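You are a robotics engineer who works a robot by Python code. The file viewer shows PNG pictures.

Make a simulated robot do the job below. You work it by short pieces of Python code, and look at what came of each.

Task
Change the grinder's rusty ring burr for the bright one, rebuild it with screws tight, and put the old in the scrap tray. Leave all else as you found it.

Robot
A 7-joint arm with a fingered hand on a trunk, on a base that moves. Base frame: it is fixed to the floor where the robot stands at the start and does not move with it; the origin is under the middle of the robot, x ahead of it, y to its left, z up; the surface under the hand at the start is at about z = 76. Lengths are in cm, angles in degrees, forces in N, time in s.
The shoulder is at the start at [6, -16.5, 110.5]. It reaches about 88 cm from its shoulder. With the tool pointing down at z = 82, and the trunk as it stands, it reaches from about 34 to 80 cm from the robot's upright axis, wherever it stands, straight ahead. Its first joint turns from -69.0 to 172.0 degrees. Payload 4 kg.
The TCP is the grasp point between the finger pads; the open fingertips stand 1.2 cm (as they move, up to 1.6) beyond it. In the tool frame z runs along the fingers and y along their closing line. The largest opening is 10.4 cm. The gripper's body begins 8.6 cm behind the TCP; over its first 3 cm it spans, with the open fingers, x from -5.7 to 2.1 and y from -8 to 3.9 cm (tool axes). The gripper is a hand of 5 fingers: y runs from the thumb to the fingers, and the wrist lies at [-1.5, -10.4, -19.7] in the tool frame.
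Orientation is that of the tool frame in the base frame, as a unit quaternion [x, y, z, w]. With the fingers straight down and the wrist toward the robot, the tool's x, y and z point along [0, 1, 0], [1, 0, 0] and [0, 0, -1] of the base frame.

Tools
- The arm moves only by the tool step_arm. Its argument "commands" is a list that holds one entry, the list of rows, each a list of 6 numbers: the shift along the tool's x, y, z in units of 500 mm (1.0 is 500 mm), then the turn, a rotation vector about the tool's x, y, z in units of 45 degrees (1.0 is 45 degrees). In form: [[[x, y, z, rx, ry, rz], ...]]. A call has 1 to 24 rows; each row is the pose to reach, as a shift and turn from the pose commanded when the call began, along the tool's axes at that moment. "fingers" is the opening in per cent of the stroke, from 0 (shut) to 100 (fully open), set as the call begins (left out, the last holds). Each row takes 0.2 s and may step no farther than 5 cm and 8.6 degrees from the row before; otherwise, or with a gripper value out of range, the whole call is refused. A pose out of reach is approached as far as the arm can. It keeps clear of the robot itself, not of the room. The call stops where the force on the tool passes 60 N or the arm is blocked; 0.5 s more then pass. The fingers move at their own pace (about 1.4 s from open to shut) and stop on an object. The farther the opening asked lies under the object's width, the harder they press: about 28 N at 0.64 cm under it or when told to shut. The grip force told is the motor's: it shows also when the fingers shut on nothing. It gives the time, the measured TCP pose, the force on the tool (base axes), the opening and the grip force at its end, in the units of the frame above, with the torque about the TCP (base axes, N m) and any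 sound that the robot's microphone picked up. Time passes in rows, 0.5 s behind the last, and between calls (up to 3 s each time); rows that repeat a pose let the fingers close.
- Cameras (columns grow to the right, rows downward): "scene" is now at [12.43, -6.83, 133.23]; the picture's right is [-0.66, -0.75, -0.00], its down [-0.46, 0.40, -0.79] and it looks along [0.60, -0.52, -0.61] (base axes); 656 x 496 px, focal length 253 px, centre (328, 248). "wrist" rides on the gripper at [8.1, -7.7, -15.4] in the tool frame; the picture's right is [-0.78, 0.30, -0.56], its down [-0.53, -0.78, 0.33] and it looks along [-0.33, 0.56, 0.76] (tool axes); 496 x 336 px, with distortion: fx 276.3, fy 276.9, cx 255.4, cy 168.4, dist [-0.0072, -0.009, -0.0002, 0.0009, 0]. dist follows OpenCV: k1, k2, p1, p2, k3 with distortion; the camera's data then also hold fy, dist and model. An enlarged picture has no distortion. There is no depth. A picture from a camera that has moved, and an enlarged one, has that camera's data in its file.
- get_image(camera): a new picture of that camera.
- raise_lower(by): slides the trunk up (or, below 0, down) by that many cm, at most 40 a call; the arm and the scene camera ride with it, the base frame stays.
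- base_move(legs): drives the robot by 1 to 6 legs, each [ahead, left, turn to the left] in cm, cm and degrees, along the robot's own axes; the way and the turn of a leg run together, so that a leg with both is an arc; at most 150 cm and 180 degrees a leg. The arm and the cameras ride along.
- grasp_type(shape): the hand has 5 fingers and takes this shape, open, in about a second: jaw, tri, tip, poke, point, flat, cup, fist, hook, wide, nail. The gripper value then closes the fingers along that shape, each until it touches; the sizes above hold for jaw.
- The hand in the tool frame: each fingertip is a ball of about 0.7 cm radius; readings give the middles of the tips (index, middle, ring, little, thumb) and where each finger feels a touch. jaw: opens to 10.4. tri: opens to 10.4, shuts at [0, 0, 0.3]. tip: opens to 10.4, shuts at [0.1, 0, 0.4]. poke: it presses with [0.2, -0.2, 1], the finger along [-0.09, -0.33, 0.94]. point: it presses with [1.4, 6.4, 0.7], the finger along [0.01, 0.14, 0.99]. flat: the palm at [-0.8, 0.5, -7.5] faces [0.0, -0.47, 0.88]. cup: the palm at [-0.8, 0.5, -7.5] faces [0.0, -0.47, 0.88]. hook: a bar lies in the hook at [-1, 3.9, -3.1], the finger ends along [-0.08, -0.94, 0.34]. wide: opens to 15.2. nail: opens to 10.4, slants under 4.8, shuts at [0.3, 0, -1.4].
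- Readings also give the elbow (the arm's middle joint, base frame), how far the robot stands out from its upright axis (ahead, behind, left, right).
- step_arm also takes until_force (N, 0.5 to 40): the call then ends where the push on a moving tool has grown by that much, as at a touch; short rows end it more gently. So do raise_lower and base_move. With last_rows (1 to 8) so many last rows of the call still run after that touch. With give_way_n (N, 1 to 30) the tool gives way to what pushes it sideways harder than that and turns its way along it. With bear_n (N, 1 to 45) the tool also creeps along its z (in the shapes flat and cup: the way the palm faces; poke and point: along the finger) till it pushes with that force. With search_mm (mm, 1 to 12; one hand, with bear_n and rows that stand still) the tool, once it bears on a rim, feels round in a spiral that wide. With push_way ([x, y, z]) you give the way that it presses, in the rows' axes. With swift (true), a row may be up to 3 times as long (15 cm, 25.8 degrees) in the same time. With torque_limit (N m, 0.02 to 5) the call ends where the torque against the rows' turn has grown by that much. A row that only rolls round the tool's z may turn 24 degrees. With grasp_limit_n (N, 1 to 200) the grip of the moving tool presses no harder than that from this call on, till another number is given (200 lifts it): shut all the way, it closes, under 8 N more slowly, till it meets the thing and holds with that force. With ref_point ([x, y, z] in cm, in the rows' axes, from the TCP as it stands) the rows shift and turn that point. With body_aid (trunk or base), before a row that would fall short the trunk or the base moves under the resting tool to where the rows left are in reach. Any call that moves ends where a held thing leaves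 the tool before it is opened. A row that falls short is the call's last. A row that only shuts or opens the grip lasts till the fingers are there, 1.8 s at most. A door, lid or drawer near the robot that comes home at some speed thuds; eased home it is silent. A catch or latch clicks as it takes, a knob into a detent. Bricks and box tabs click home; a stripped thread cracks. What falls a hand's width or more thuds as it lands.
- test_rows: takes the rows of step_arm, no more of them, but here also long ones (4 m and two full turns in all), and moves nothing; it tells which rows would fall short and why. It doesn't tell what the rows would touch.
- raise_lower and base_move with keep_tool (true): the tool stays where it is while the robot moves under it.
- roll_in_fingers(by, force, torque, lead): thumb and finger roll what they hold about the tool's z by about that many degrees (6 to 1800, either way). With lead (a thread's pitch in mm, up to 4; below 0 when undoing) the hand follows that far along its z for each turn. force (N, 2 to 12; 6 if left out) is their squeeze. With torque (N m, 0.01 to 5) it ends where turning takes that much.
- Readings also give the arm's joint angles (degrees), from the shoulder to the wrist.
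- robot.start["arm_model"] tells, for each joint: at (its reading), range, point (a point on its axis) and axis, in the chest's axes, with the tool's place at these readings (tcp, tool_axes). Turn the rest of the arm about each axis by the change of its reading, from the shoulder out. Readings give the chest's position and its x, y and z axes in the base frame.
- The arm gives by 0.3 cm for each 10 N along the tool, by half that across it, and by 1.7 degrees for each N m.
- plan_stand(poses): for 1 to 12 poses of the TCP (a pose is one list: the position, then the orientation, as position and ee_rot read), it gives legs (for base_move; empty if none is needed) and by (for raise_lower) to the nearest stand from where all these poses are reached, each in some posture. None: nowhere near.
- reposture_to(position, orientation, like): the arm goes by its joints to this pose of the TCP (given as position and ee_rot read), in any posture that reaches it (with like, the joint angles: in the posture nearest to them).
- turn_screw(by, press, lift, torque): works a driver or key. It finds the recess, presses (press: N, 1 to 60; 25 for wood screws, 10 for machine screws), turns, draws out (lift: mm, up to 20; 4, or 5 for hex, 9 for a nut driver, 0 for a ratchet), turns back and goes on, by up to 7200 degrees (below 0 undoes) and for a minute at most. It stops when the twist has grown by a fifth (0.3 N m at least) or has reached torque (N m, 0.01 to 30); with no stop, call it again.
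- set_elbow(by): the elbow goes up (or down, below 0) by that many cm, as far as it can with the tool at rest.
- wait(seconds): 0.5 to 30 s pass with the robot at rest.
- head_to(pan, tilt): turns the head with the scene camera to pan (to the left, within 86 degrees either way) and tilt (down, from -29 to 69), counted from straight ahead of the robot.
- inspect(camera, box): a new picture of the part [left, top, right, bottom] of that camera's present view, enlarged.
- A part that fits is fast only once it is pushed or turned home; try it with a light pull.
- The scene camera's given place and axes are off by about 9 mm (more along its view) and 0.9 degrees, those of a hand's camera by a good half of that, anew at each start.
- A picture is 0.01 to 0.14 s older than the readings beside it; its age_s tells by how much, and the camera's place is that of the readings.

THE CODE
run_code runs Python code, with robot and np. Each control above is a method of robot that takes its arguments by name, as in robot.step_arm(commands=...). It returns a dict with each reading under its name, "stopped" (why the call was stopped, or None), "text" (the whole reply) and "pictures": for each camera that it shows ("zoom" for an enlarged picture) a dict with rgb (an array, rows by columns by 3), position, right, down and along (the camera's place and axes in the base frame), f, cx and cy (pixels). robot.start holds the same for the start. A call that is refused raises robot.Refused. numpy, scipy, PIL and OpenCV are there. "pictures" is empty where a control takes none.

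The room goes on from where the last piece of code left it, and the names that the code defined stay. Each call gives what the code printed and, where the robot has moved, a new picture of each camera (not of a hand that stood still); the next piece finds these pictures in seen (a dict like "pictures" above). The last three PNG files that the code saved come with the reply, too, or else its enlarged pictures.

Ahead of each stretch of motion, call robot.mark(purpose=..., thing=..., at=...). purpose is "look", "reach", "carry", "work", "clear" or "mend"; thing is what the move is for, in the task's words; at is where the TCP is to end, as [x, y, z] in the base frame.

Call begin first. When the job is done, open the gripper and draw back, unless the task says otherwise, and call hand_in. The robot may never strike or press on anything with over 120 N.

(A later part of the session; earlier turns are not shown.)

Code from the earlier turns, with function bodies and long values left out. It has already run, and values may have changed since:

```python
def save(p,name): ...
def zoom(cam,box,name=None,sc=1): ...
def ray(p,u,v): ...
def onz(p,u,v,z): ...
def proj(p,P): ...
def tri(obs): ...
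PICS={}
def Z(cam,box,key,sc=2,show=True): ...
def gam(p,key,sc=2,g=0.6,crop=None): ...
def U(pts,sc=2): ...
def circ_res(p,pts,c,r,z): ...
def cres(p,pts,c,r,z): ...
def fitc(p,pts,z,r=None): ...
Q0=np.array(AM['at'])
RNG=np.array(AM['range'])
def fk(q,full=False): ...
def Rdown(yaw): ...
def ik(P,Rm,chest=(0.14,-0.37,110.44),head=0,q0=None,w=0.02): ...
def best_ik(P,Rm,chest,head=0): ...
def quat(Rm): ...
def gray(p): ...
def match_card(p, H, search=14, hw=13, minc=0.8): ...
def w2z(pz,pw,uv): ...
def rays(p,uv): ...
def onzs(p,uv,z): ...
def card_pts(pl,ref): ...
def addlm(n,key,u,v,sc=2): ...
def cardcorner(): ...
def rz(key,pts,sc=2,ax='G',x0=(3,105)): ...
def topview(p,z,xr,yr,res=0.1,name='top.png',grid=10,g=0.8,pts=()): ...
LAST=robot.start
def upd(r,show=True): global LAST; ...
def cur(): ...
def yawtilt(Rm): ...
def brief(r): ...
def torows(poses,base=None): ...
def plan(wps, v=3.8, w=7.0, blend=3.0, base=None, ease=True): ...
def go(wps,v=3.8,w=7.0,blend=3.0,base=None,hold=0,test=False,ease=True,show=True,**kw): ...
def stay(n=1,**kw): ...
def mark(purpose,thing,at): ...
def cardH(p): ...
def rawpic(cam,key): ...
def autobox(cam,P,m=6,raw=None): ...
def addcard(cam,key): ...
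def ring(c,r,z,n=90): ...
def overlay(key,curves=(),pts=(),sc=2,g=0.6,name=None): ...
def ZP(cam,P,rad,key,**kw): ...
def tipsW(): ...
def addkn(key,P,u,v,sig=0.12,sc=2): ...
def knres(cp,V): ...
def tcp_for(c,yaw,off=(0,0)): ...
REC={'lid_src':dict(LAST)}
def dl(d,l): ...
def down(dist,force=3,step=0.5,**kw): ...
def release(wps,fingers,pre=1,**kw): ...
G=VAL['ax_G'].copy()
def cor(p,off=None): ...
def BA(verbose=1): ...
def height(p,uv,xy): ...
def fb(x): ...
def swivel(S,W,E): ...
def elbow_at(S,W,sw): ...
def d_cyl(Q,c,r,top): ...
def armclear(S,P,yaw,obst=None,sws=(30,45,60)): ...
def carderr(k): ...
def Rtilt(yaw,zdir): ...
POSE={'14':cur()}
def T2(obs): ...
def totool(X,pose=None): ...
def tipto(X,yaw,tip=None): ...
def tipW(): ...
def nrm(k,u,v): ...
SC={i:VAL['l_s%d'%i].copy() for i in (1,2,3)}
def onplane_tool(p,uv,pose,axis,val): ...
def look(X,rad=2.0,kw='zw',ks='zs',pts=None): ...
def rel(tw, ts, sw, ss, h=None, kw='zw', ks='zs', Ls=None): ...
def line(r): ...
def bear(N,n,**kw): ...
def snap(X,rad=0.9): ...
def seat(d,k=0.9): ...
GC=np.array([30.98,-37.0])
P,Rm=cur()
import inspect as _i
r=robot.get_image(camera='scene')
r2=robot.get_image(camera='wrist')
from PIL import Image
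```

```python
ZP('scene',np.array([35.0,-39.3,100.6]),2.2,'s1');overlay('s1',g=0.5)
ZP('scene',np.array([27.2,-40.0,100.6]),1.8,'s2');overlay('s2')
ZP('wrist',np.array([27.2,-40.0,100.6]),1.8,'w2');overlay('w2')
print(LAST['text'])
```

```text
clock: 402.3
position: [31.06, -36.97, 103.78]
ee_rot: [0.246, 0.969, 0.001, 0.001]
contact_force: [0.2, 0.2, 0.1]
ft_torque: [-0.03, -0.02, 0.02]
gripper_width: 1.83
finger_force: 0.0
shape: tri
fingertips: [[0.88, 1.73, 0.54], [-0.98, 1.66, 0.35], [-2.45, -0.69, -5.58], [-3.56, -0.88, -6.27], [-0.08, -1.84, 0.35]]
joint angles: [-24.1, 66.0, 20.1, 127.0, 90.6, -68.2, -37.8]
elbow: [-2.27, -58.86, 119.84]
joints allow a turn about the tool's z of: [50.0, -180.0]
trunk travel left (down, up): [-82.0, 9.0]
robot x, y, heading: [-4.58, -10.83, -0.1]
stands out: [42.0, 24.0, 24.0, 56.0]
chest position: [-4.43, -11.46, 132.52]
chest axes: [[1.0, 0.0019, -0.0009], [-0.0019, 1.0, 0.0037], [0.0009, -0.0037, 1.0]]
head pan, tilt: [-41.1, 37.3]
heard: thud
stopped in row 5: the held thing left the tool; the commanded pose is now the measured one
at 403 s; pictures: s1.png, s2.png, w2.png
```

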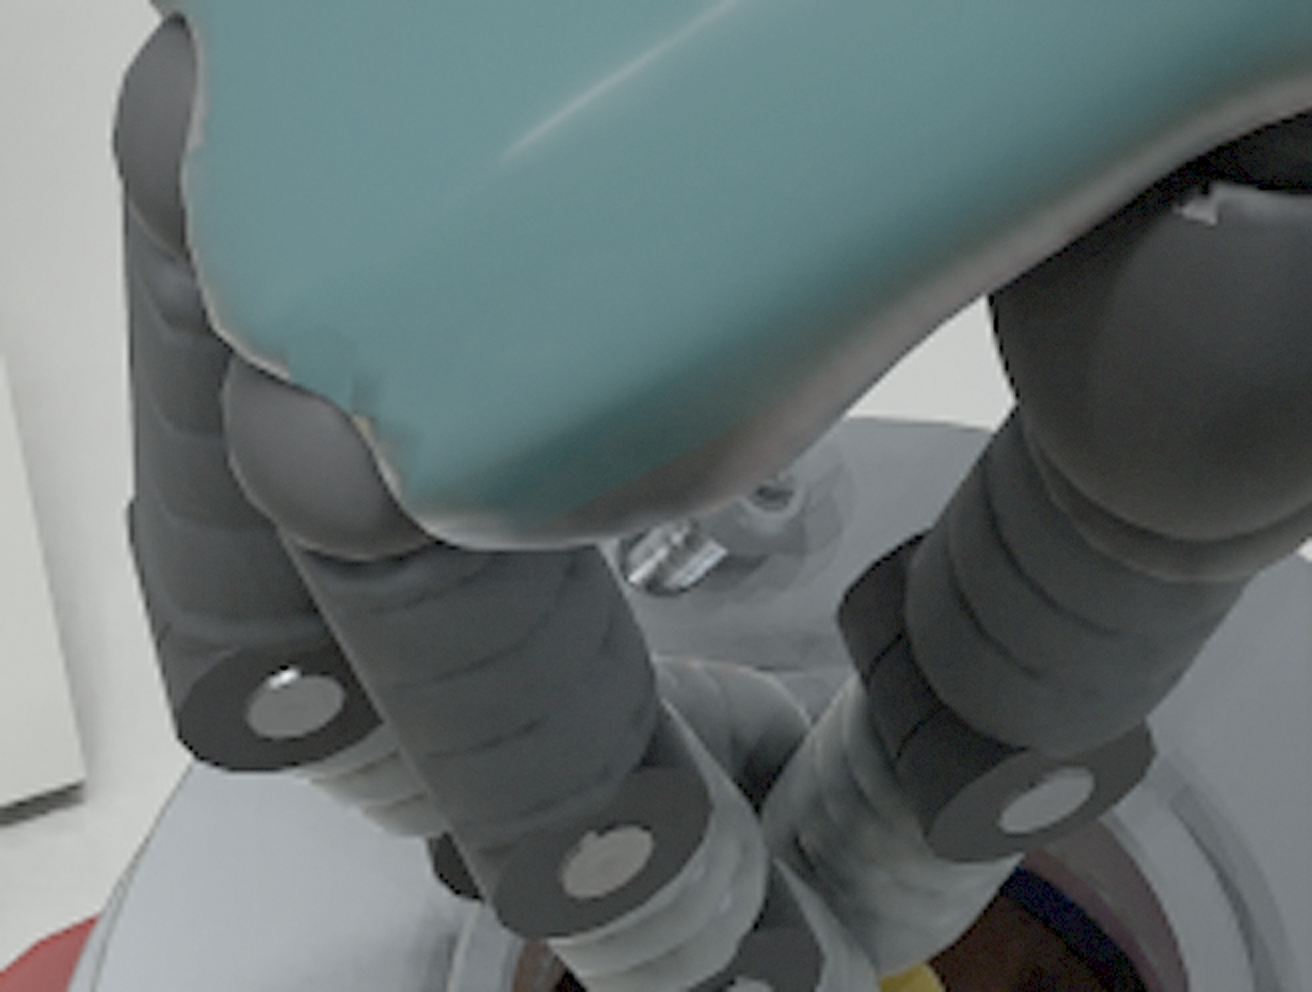

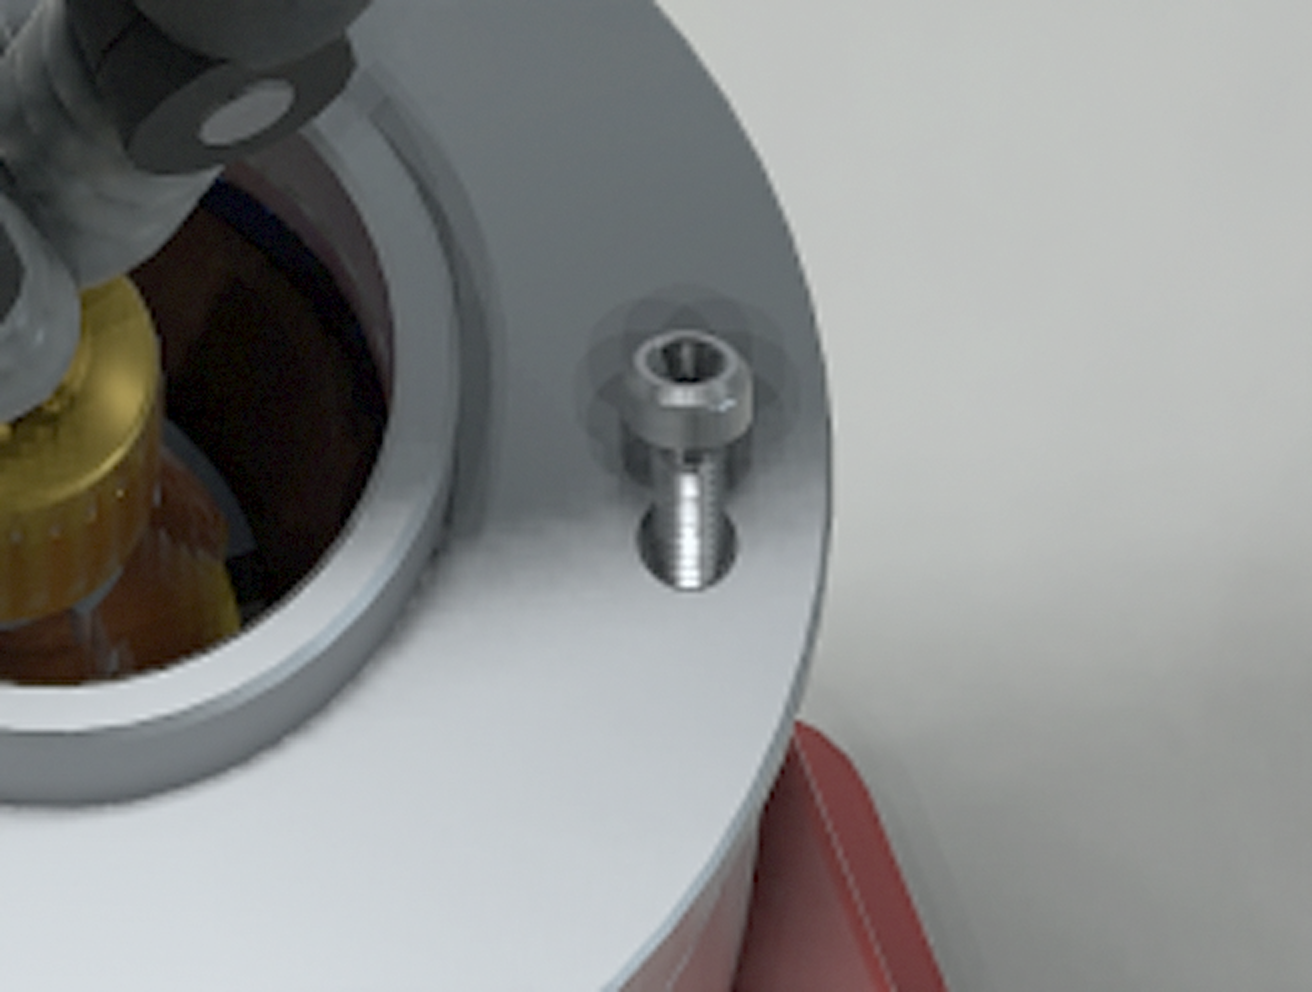

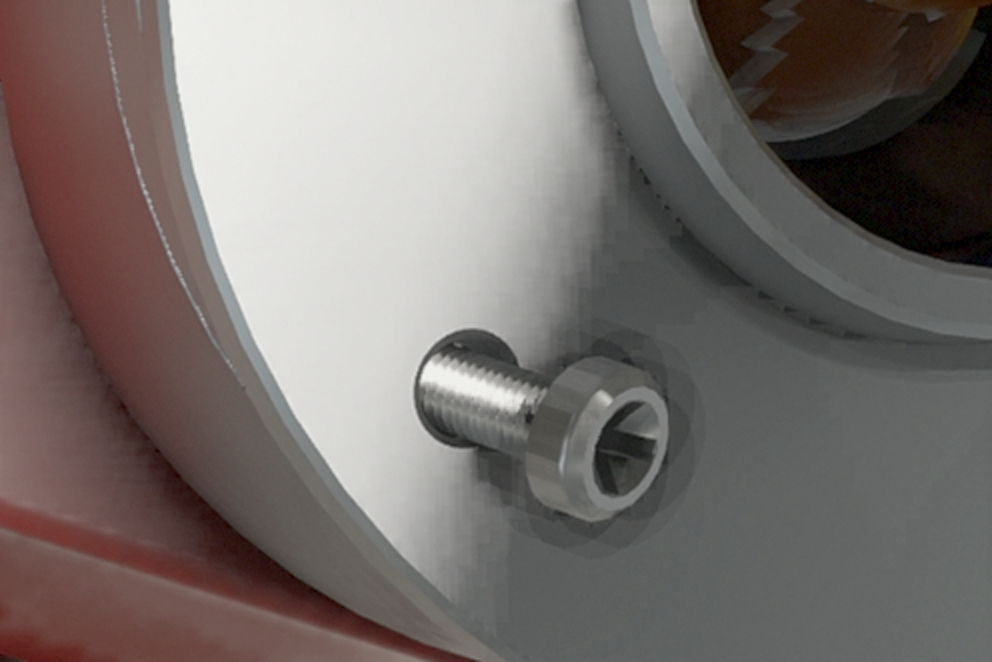

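```python
np.set_printoptions(precision=2,suppress=True)
h2,e=T2([('s2',686,358),('w2',632,447)]);print('s2 head top',h2,e)
o2,e=T2([('s2',688,541),('w2',467,388)]);print('s2 hole',o2,e)
d=h2-o2;print(d,np.degrees(np.arccos(d[2]/np.linalg.norm(d))),np.degrees(np.arctan2(d[1],d[0])))
ZP('scene',np.array([30.4,-33.5,100.3]),1.8,'s3');overlay('s3')
ZP('wrist',np.array([30.4,-33.5,100.3]),1.8,'w3');overlay('w3')
```

```text
s2 head top [ 27.84 -40.76 100.86] [np.float64(0.04893990485103774), np.float64(0.04893990485105216)]
s2 hole [ 27.25 -40.3   99.71] [np.float64(0.06435818086871808), np.float64(0.06435818086873168)]
[ 0.59 -0.46  1.15] 33.13066035829817 -37.87328653334721
at 403 s; pictures: s3.png, w3.png
```

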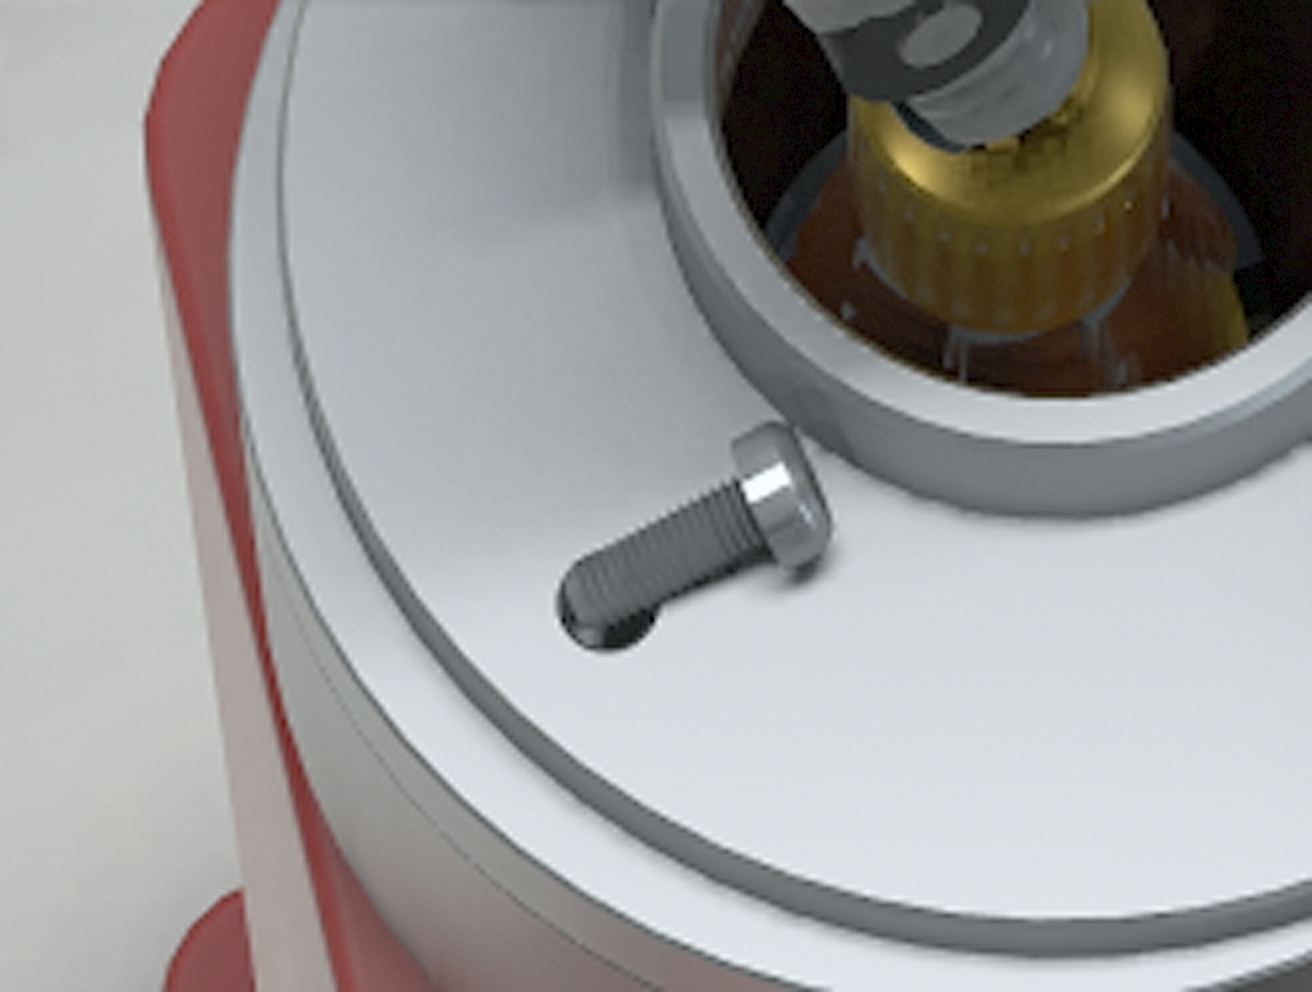

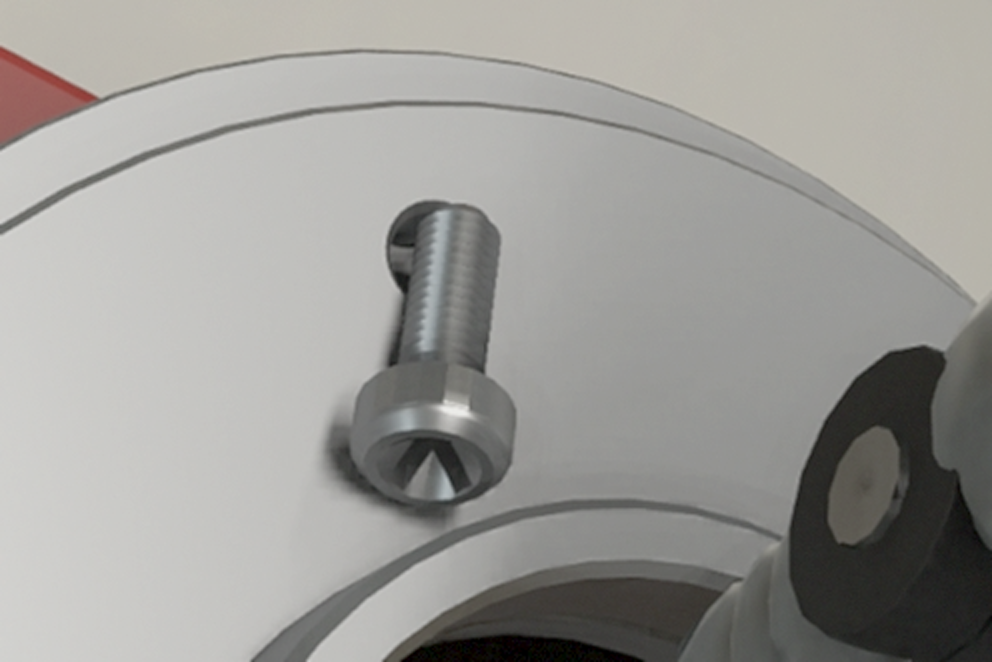

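```python
h3,e=T2([('s3',806,486),('w3',433,468)]);print('s3 head top',h3,e)
t3,e=T2([('s3',578,592),('w3',461,220)]);print('s3 tip',t3,e)
o3,e=T2([('s3',610,605),('w3',436,248)]);print('s3 hole',o3,e)
d=h3-t3;print(d,np.linalg.norm(d),np.degrees(np.arccos(d[2]/np.linalg.norm(d))),np.degrees(np.arctan2(d[1],d[0])))
# plate circle from scene picture zs
pc=cor(PICS['zs'])
pts=U([(263,480),(275,600),(330,738),(450,855),(600,922),(760,938),(900,912),(1040,835),(1150,710),(1208,520),(1190,370),(1130,240),(1050,150),(330,255)])
for z in (99.7,100.0): print(fitc(pc,pts,z))
print(SC, G)
print({k:v for k,v in REC.items()})
```

```text
0.45, 0.4], 'stands out': [38.8, 24.0, 24.0, 49.7], 'chest position': [0.08, -0.49, 130.51], 'chest axes': [[1.0, 0.0, -0.0001], [0.0, 1.0, 0.0037], [0.0001, -0.0037, 1.0]], 'head pan, tilt': [-41.1, 37.3], 'pictures': {}}, 'col_dst': {'stopped': "stopped in row 7: the force on the tool changed by as much as was asked; the commanded pose now lies on the row's line, as far along as the tool got", 'text': "clock: 57.8\nposition: [25.14, -61.12, 77.64]\nee_rot: [0.907, 0.421, -0.001, -0.001]\ncontact_force: [0.1, -0.7, -0.4]\nft_torque: [0.02, 0.04, 0.0]\ngripper_width: 11.25\nfinger_force: 22.1\nshape: wide\nfingertips: [[0.62, 6.6, -0.3], [-0.97, 6.4, 0.22], [-2.64, 5.91, 0.01], [-4.29, 5.71, -1.87], [-0.11, -6.44, -0.1]]\ntouch: [[0.69, 6.12, -1.09], [-0.83, 6.01, 0.15], [-2.49, 5.52, 0.04], -, [0.05, -5.94, -1.0]]\njoint angles: [-27.7, 27.2, 43.7, 83.9, 39.5, -45.1, -2.4]\nelbow: [-6.68, -32.89, 103.83]\njoints allow a turn about the tool's z of: [180.0, -110.0]\ntrunk travel left (down, up): [-80.1, 10.9]\nrobot x, y, heading: [0.27, -0.45, 0.4]\nstands out: [31.7, 24.0, 24.0, 69.0]\nchest position: [0.05, -0.53, 130.56]\nchest axes: [[1.0, 0.0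, 0.0], [0.0, 1.0, 0.004], [0.0, -0.004, 1.0]]\nhead pan, tilt: [-41.1, 37.3]\nstopped in row 7: the force on the tool changed by as much as was asked; the commanded pose now lies on the row's line, as far along as the tool got", 'clock': 57.8, 'position': [25.14, -61.12, 77.64], 'ee_rot': [0.907, 0.421, -0.001, -0.001], 'contact_force': [0.1, -0.7, -0.4], 'ft_torque': [0.02, 0.04, 0.0], 'gripper_width': 11.25, 'finger_force': 22.1, 'shape': 'wide', 'fingertips': [[0.62, 6.6, -0.3], [-0.97, 6.4, 0.22], [-2.64, 5.91, 0.01], [-4.29, 5.71, -1.87], [-0.11, -6.44, -0.1]], 'touch': [[0.69, 6.12, -1.09], [-0.83, 6.01, 0.15], [-2.49, 5.52, 0.04], None, [0.05, -5.94, -1.0]], 'joint angles': [-27.7, 27.2, 43.7, 83.9, 39.5, -45.1, -2.4], 'elbow': [-6.68, -32.89, 103.83], "joints allow a turn about the tool's z of": [180.0, -110.0], 'trunk travel left (down, up)': [-80.1, 10.9], 'robot x, y, heading': [0.27, -0.45, 0.4], 'stands out': [31.7, 24.0, 24.0, 69.0], 'chest position': [0.05, -0.53, 130.56], 'chest axes': [[1.0, 0.0, 0.0], [0.0, 1.0, 0.004], [0.0, -0.004, 1.0]], 'head pan, tilt': [-41.1, 37.3], 'stopped in row 7': "the force on the tool changed by as much as was asked; the commanded pose now lies on the row's line, as far along as the tool got", 'pictures': {}}, 'drv_src': {'stopped': None, 'text': "clock: 71.6\nposition: [58.14, -66.36, 93.32]\nee_rot: [0.765, 0.643, 0.007, 0.01]\ncontact_force: [0.3, 0.0, -0.5]\nmean force: [0.07, 0.05, 0.18]\nft_torque: [0.0, -0.01, -0.02]\ngripper_width: 3.54\nfinger_force: 28.4\nshape: jaw\nfingertips: [[0.58, 2.52, 0.42], [-1.1, 2.58, 0.43], [-2.72, 2.08, 0.08], [-4.32, 2.21, -1.19], [-0.02, -2.55, 0.14]]\ntouch: [[0.54, 2.09, 0.38], [-1.09, 2.07, 0.35], [-2.2, 1.81, -0.02], -, [0.0, -2.14, 0.21]]\njoint angles: [39.0, 48.5, -14.8, 49.5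, 54.4, -53.0, -13.6]\nelbow: [17.34, -52.81, 113.75]\njoints allow a turn about the tool's z of: [90.0, -20.0]\ntrunk travel left (down, up): [-80.0, 11.0]\nrobot x, y, heading: [-4.58, -10.83, -0.1]\nstands out: [68.6, 24.0, 24.0, 61.9]\nchest position: [-4.3, -11.65, 130.57]\nchest axes: [[1.0, 0.0018, -0.0024], [-0.0018, 1.0, 0.0042], [0.0024, -0.0041, 1.0]]\nhead pan, tilt: [-41.1, 37.3]", 'clock': 71.6, 'position': [58.14, -66.36, 93.32], 'ee_rot': [0.765, 0.643, 0.007, 0.01], 'contact_force': [0.3, 0.0, -0.5], 'mean force': [0.07, 0.05, 0.18], 'ft_torque': [0.0, -0.01, -0.02], 'gripper_width': 3.54, 'finger_force': 28.4, 'shape': 'jaw', 'fingertips': [[0.58, 2.52, 0.42], [-1.1, 2.58, 0.43], [-2.72, 2.08, 0.08], [-4.32, 2.21, -1.19], [-0.02, -2.55, 0.14]], 'touch': [[0.54, 2.09, 0.38], [-1.09, 2.07, 0.35], [-2.2, 1.81, -0.02], None, [0.0, -2.14, 0.21]], 'joint angles': [39.0, 48.5, -14.8, 49.5, 54.4, -53.0, -13.6], 'elbow': [17.34, -52.81, 113.75], "joints allow a turn about the tool's z of": [90.0, -20.0], 'trunk travel left (down, up)': [-80.0, 11.0], 'robot x, y, heading': [-4.58, -10.83, -0.1], 'stands out': [68.6, 24.0, 24.0, 61.9], 'chest position': [-4.3, -11.65, 130.57], 'chest axes': [[1.0, 0.0018, -0.0024], [-0.0018, 1.0, 0.0042], [0.0024, -0.0041, 1.0]], 'head pan, tilt': [-41.1, 37.3], 'pictures': {}}, 'drv_dst': {'stopped': 'the force on the tool changed by as much as was asked; the commanded pose is now the measured one', 'text': 'clock: 385.5\nposition: [58.42, -66.29, 92.96]\nee_rot: [0.76, 0.649, 0.01, -0.004]\ncontact_force: [-0.6, -0.3, -0.7]\nft_torque: [-0.01, 0.06, -0.02]\ngripper_width: 3.23\nfinger_force: 27.5\nshape: jaw\nfingertips: [[0.59, 2.7, 0.43], [-1.07, 2.54, 0.38], [-2.75, 1.71, 0.0], [-4.35, 2.01, -1.16], [0.22, -2.45, 0.24]]\ntouch: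 [[0.75, 2.3, 0.46], [-1.1, 2.15, 0.43], -, -, [0.29, -1.95, 0.24]]\njoint angles: [42.9, 48.4, -22.2, 42.2, 61.8, -49.7, -18.0]\nelbow: [18.55, -52.46, 116.88]\ntrunk travel left (down, up): [-82.0, 9.0]\nrobot x, y, heading: [-4.58, -10.83, -0.1]\nstands out: [68.9, 24.0, 24.0, 62.1]\nchest position: [-4.15, -11.6, 132.51]\nchest axes: [[1.0, 0.0018, -0.0026], [-0.0018, 1.0, 0.0043], [0.0026, -0.0043, 1.0]]\nhead pan, tilt: [-41.1, 37.3]\nstopped: the force on the tool changed by as much as was asked; the commanded pose is now the measured one', 'clock': 385.5, 'position': [58.42, -66.29, 92.96], 'ee_rot': [0.76, 0.649, 0.01, -0.004], 'contact_force': [-0.6, -0.3, -0.7], 'ft_torque': [-0.01, 0.06, -0.02], 'gripper_width': 3.23, 'finger_force': 27.5, 'shape': 'jaw', 'fingertips': [[0.59, 2.7, 0.43], [-1.07, 2.54, 0.38], [-2.75, 1.71, 0.0], [-4.35, 2.01, -1.16], [0.22, -2.45, 0.24]], 'touch': [[0.75, 2.3, 0.46], [-1.1, 2.15, 0.43], None, None, [0.29, -1.95, 0.24]], 'joint angles': [42.9, 48.4, -22.2, 42.2, 61.8, -49.7, -18.0], 'elbow': [18.55, -52.46, 116.88], 'trunk travel left (down, up)': [-82.0, 9.0], 'robot x, y, heading': [-4.58, -10.83, -0.1], 'stands out': [68.9, 24.0, 24.0, 62.1], 'chest position': [-4.15, -11.6, 132.51], 'chest axes': [[1.0, 0.0018, -0.0026], [-0.0018, 1.0, 0.0043], [0.0026, -0.0043, 1.0]], 'head pan, tilt': [-41.1, 37.3], 'pictures': {}}, 'pl_src': {'stopped': None, 'text': "clock: 397.9\nposition: [30.96, -37.02, 101.32]\nee_rot: [0.247, 0.969, 0.0, 0.001]\ncontact_force: [-0.5, 0.0, 3.4]\nmean force: [-0.2, 0.29, 2.63]\nft_torque: [-0.04, 0.05, -0.05]\ngripper_width: 4.82\nfinger_force: 18.4\nshape: tri\nfingertips: [[0.92, 3.26, 0.4], [-0.85, 3.1, 0.27], [-2.56, -0.7, -6.01], [-3.52, -0.83, -6.62], [0.22, -3.38, 0.33]]\ntouch: [[0.84, 2.82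, 0.36], [-0.81, 2.71, 0.3], -, -, [0.06, -2.99, 0.35]]\njoint angles: [-24.1, 64.9, 16.2, 125.4, 88.2, -65.7, -39.8]\nelbow: [-2.31, -58.43, 118.95]\njoints allow a turn about the tool's z of: [60.0, -180.0]\ntrunk travel left (down, up): [-82.0, 9.0]\nrobot x, y, heading: [-4.58, -10.83, -0.1]\nstands out: [42.0, 24.0, 24.0, 55.7]\nchest position: [-4.47, -11.42, 132.52]\nchest axes: [[1.0, 0.0019, -0.0006], [-0.0019, 1.0, 0.0033], [0.0006, -0.0033, 1.0]]\nhead pan, tilt: [-41.1, 37.3]", 'clock': 397.9, 'position': [30.96, -37.02, 101.32], 'ee_rot': [0.247, 0.969, 0.0, 0.001], 'contact_force': [-0.5, 0.0, 3.4], 'mean force': [-0.2, 0.29, 2.63], 'ft_torque': [-0.04, 0.05, -0.05], 'gripper_width': 4.82, 'finger_force': 18.4, 'shape': 'tri', 'fingertips': [[0.92, 3.26, 0.4], [-0.85, 3.1, 0.27], [-2.56, -0.7, -6.01], [-3.52, -0.83, -6.62], [0.22, -3.38, 0.33]], 'touch': [[0.84, 2.82, 0.36], [-0.81, 2.71, 0.3], None, None, [0.06, -2.99, 0.35]], 'joint angles': [-24.1, 64.9, 16.2, 125.4, 88.2, -65.7, -39.8], 'elbow': [-2.31, -58.43, 118.95], "joints allow a turn about the tool's z of": [60.0, -180.0], 'trunk travel left (down, up)': [-82.0, 9.0], 'robot x, y, heading': [-4.58, -10.83, -0.1], 'stands out': [42.0, 24.0, 24.0, 55.7], 'chest position': [-4.47, -11.42, 132.52], 'chest axes': [[1.0, 0.0019, -0.0006], [-0.0019, 1.0, 0.0033], [0.0006, -0.0033, 1.0]], 'head pan, tilt': [-41.1, 37.3], 'pictures': {}}}
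at 403 s; pictures: none, as the robot has not moved
```

```python
print('s3 head',h3,'tip',t3,'hole',o3)
d=h3-t3;print(d,np.linalg.norm(d),np.degrees(np.arccos(d[2]/np.linalg.norm(d))),np.degrees(np.arctan2(d[1],d[0])))
for z in (99.7,100.0): print(fitc(pc,pts,z))
print(SC,G,list(REC))
print(RNG,Q0)
```

```text
s3 head [ 29.95 -34.31 100.15] tip [ 30.44 -32.72  99.9 ] hole [ 30.3  -32.87  99.79]
[-0.49 -1.59  0.25] 1.6846554280440962 81.44251473850616 -107.14084489927492
(array([ 31.02, -37.5 ,   5.61]), np.float64(0.027023801145177394))
(array([ 30.9 , -37.39,   5.58]), np.float64(0.026876929650711024))
{1: array([ 35.15, -38.76, 100.3 ]), 2: array([ 27.27, -39.67, 100.3 ]), 3: array([ 30.42, -32.33, 100.3 ])} [ 30.89 -37.08] ['lid_src', 'lid_dst', 'hop_src', 'hop_up', 'hop_dst', 'col_src', 'col_up', 'col_dst', 'drv_src', 'drv_dst', 'pl_src']
[[ -66.  170.]
 [ -23.  147.]
 [-147.  147.]
 [   2.  144.]
 [-164.  164.]
 [-115.  115.]
 [-172.  172.]] [ 11.75 122.73  20.07 108.67 115.82 -73.27  27.66]
at 403 s; pictures: none, as the robot has not moved
```

```python
P,Rm=cur()
mark('mend','screws lying on the burr plate',P+[0,0,8.5])
upd(robot.raise_lower(by=8.5))
upd(robot.grasp_type(shape='nail'))
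ZP('scene',np.array([31.0,-37.5,100.3]),7,'zs');overlay('zs')
ZP('wrist',np.array([31.0,-37.5,100.3]),7,'zw');overlay('zw')
```

```text
t 404.9 P [31.04, -36.96, 112.16] yaw/tilt (np.float64(61.4), array([ 0.11, -0.03])) F [0.8, 0.3, -0.6] T [0.0, 0.0, -0.03] w 0.02 ff 8.2 stop None
   tips [[0.92, 0.14, 0.39], [-0.85, 0.27, 0.32], [-2.54, -0.47, -6.46], [-3.61, -0.41, -7.0], [-0.03, -0.37, 0.26]] q [-24.2, 65.8, 20.1, 127.0, 90.5, -68.2, -38.0] elb [-2.18, -59.05, 128.02] chest [-4.47, -11.62, 141.05]
t 405.9 P [30.84, -36.94, 112.3] yaw/tilt (np.float64(61.4), array([0.14, 0.08])) F [1.0, 0.4, 0.1] T [-0.01, -0.01, -0.02] w 9.82 ff 0.0 stop None
   tips [[0.17, 5.68, 0.3], [-0.96, -0.5, -4.44], [-2.42, -0.59, -5.79], [-3.59, -0.8, -6.27], [-0.03, -5.6, 0.33]] q [-24.2, 65.8, 20.2, 127.0, 90.5, -68.3, -37.9] elb [-2.18, -59.05, 128.02] chest [-4.47, -11.61, 141.05]
at 406 s; pictures: scene, wrist, zs.png, zw.png
```

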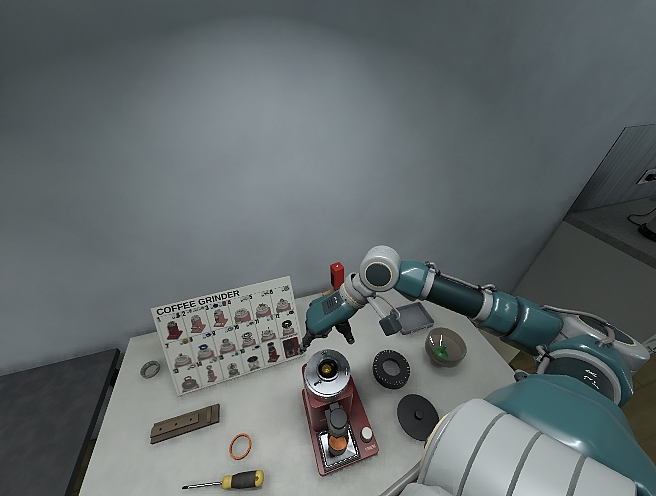

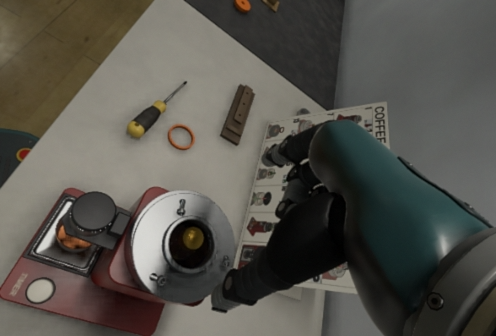

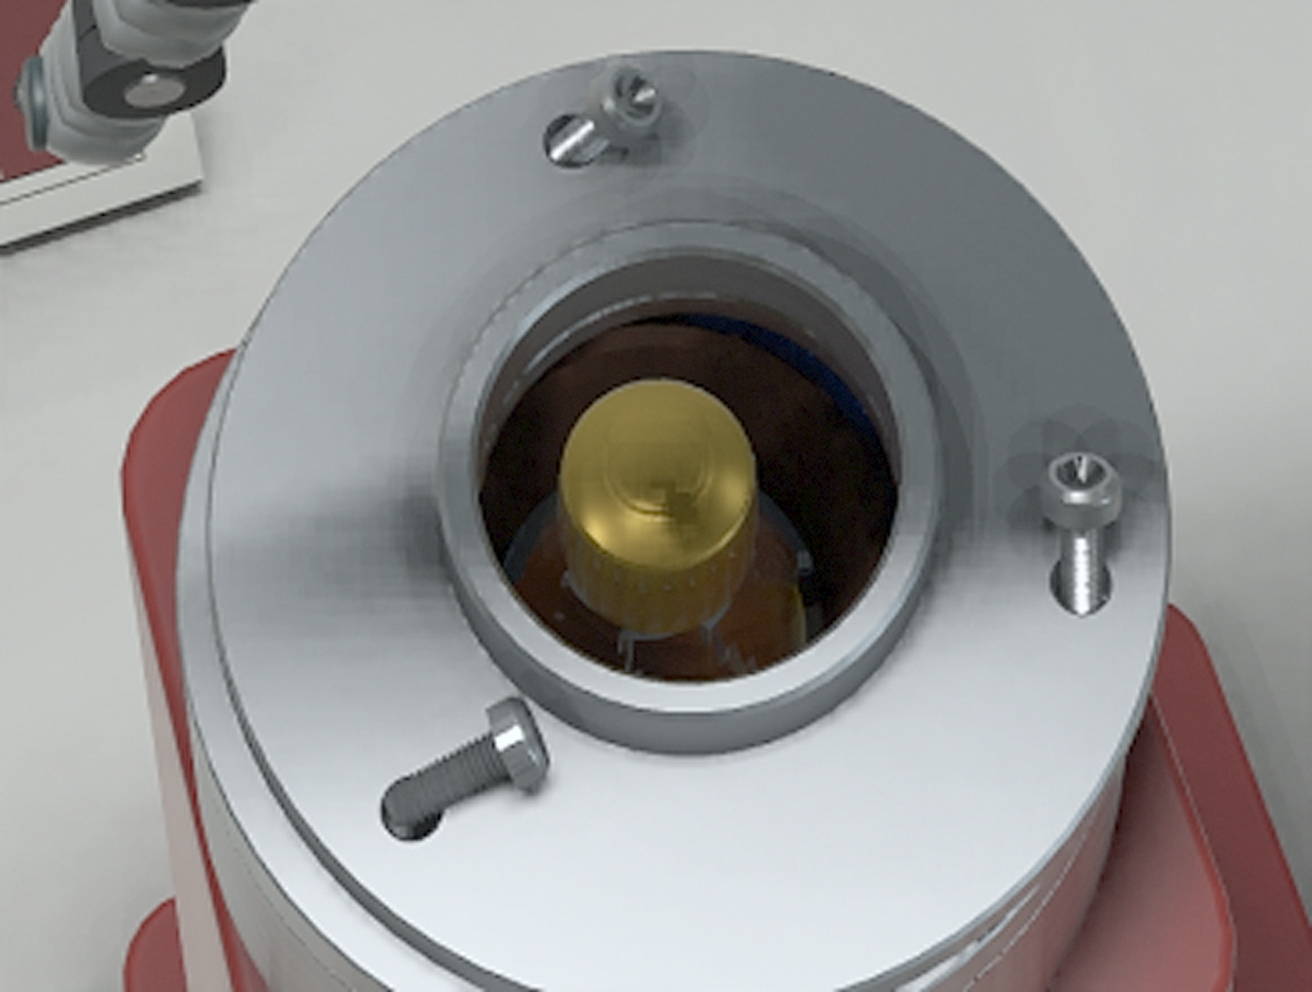

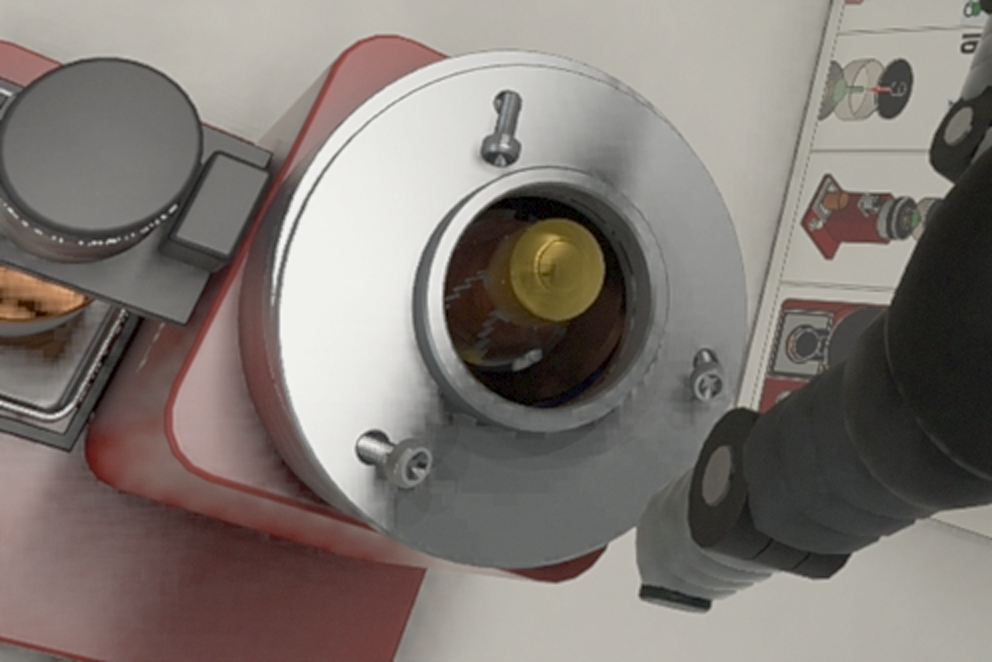

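```python
ZP('scene',np.array([35.0,-39.6,100.4]),1.6,'s1');overlay('s1')
ZP('wrist',np.array([35.0,-39.6,100.4]),1.6,'w1');overlay('w1')
T=tipsW()
ZP('wrist',T[4],2.2,'wt');overlay('wt',pts=[T[4]])
go([([30.4,-33.4,104.5],-17)],test=True)
```

```text
13 rows: every row is in reach
fingertips at the last pose, as now bent (base frame): [[35.9, -35.0, 104.2], [29.7, -34.2, 108.9], [29.1, -35.7, 110.2], [28.6, -36.7, 110.7], [25.1, -31.8, 104.1]]
at 406 s; pictures: scene, wrist, s1.png, w1.png, wt.png
```

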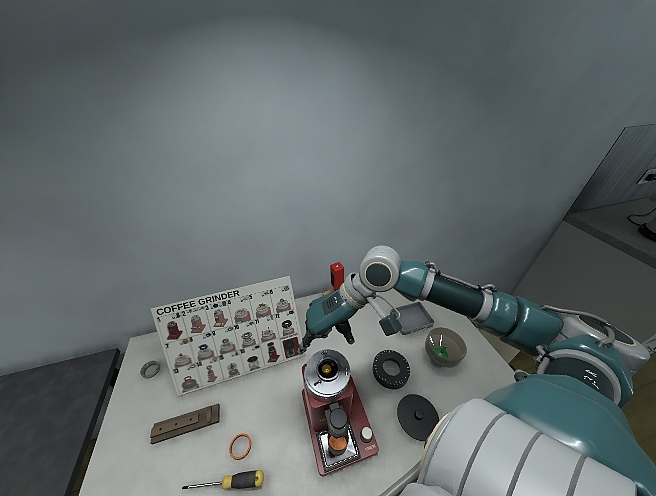

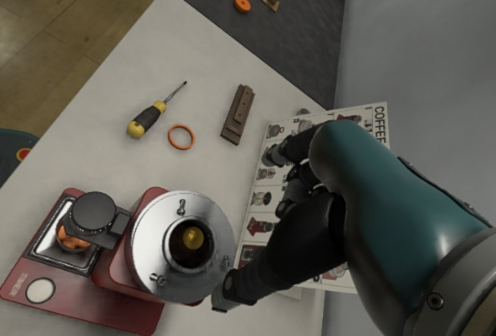

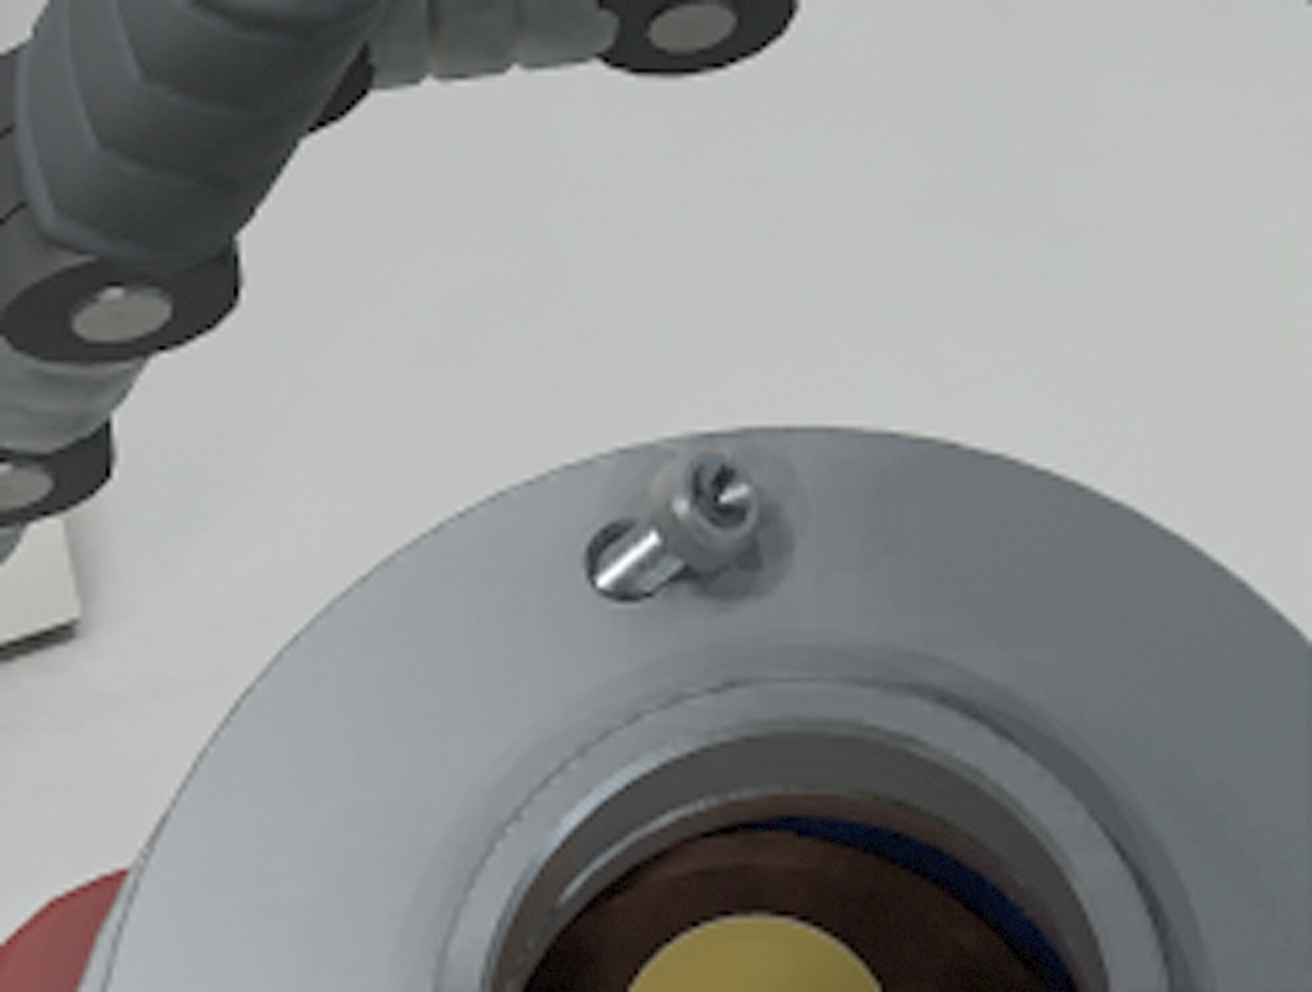

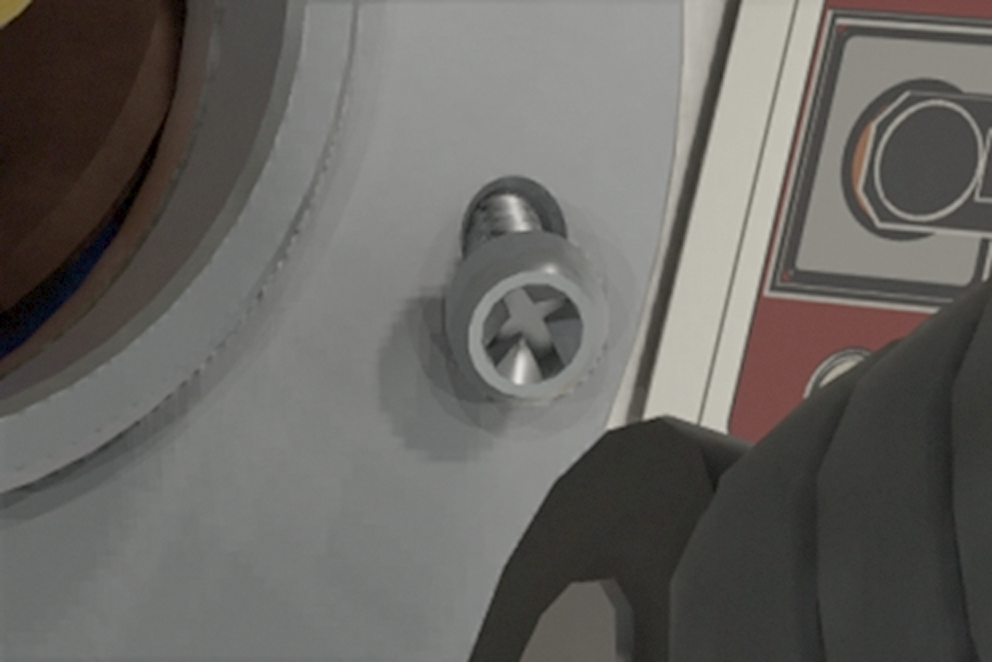

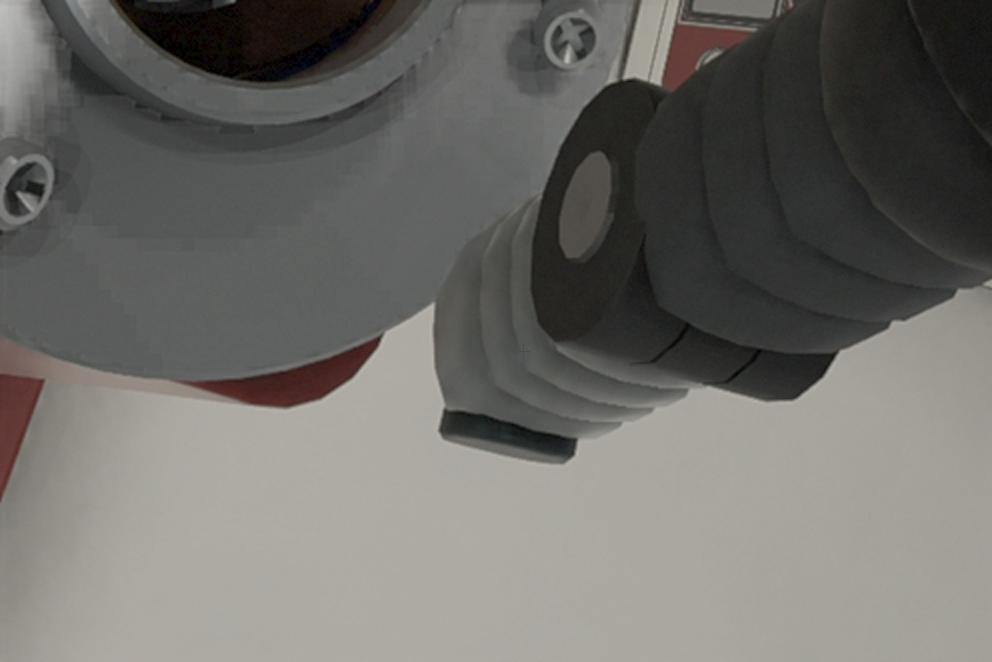

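```python
h1,e=T2([('s1',722,488),('w1',533,333)]);o1,e2_=T2([('s1',626,561),('w1',513,236)]);d=h1-o1
print('s1',h1,o1,np.degrees(np.arccos(d[2]/np.linalg.norm(d))),np.degrees(np.arctan2(d[1],d[0])))
c=np.array([30.28,-33.25,102.3]);Pt=tcp_for(c,-17,(0.25,0))
mark('reach','screw 3 lying on the burr plate',Pt)
go([(Pt+[0,0,3],-12),(Pt,-17)],fingers=16,hold=1)
T=tipsW();print(T[[0,4]])
look((T[0]+T[4])/2-[0,0,1.2],3.5,pts=[T[0],T[4],h3,t3])
```

```text
s1 [ 34.44 -39.64 101.56] [ 35.   -39.06 100.34] 33.40410139504773 -134.60466633134976
t 408.9 P [30.19, -33.47, 102.21] yaw/tilt (np.float64(-16.83), array([0.09, 0.07])) F [-0.3, -0.1, 0.1] T [0.01, -0.02, 0.02] w 1.67 ff 0.0 stop None
   tips [[0.3, 1.57, -1.39], [-0.93, -0.44, -4.63], [-2.5, -0.74, -5.47], [-3.55, -0.8, -6.16], [0.3, -1.6, -1.54]] q [-23.3, 29.3, -3.2, 139.5, 2.6, -81.3, 39.9] elb [-8.42, -43.96, 112.82] chest [-4.57, -11.49, 140.92]
    {"joints allow a turn about the tool's z of": [80.0, -260.0]}
[[ 31.78 -33.64 103.6 ]
 [ 28.74 -32.72 103.75]]
zw [array([625., 159.]), array([545., 424.]), array([497., 392.]), array([374., 330.])]
zs [array([598., 229.]), array([760., 629.]), array([833., 570.]), array([629., 678.])]
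at 409 s; pictures: scene, wrist, zw.png, zs.png
```

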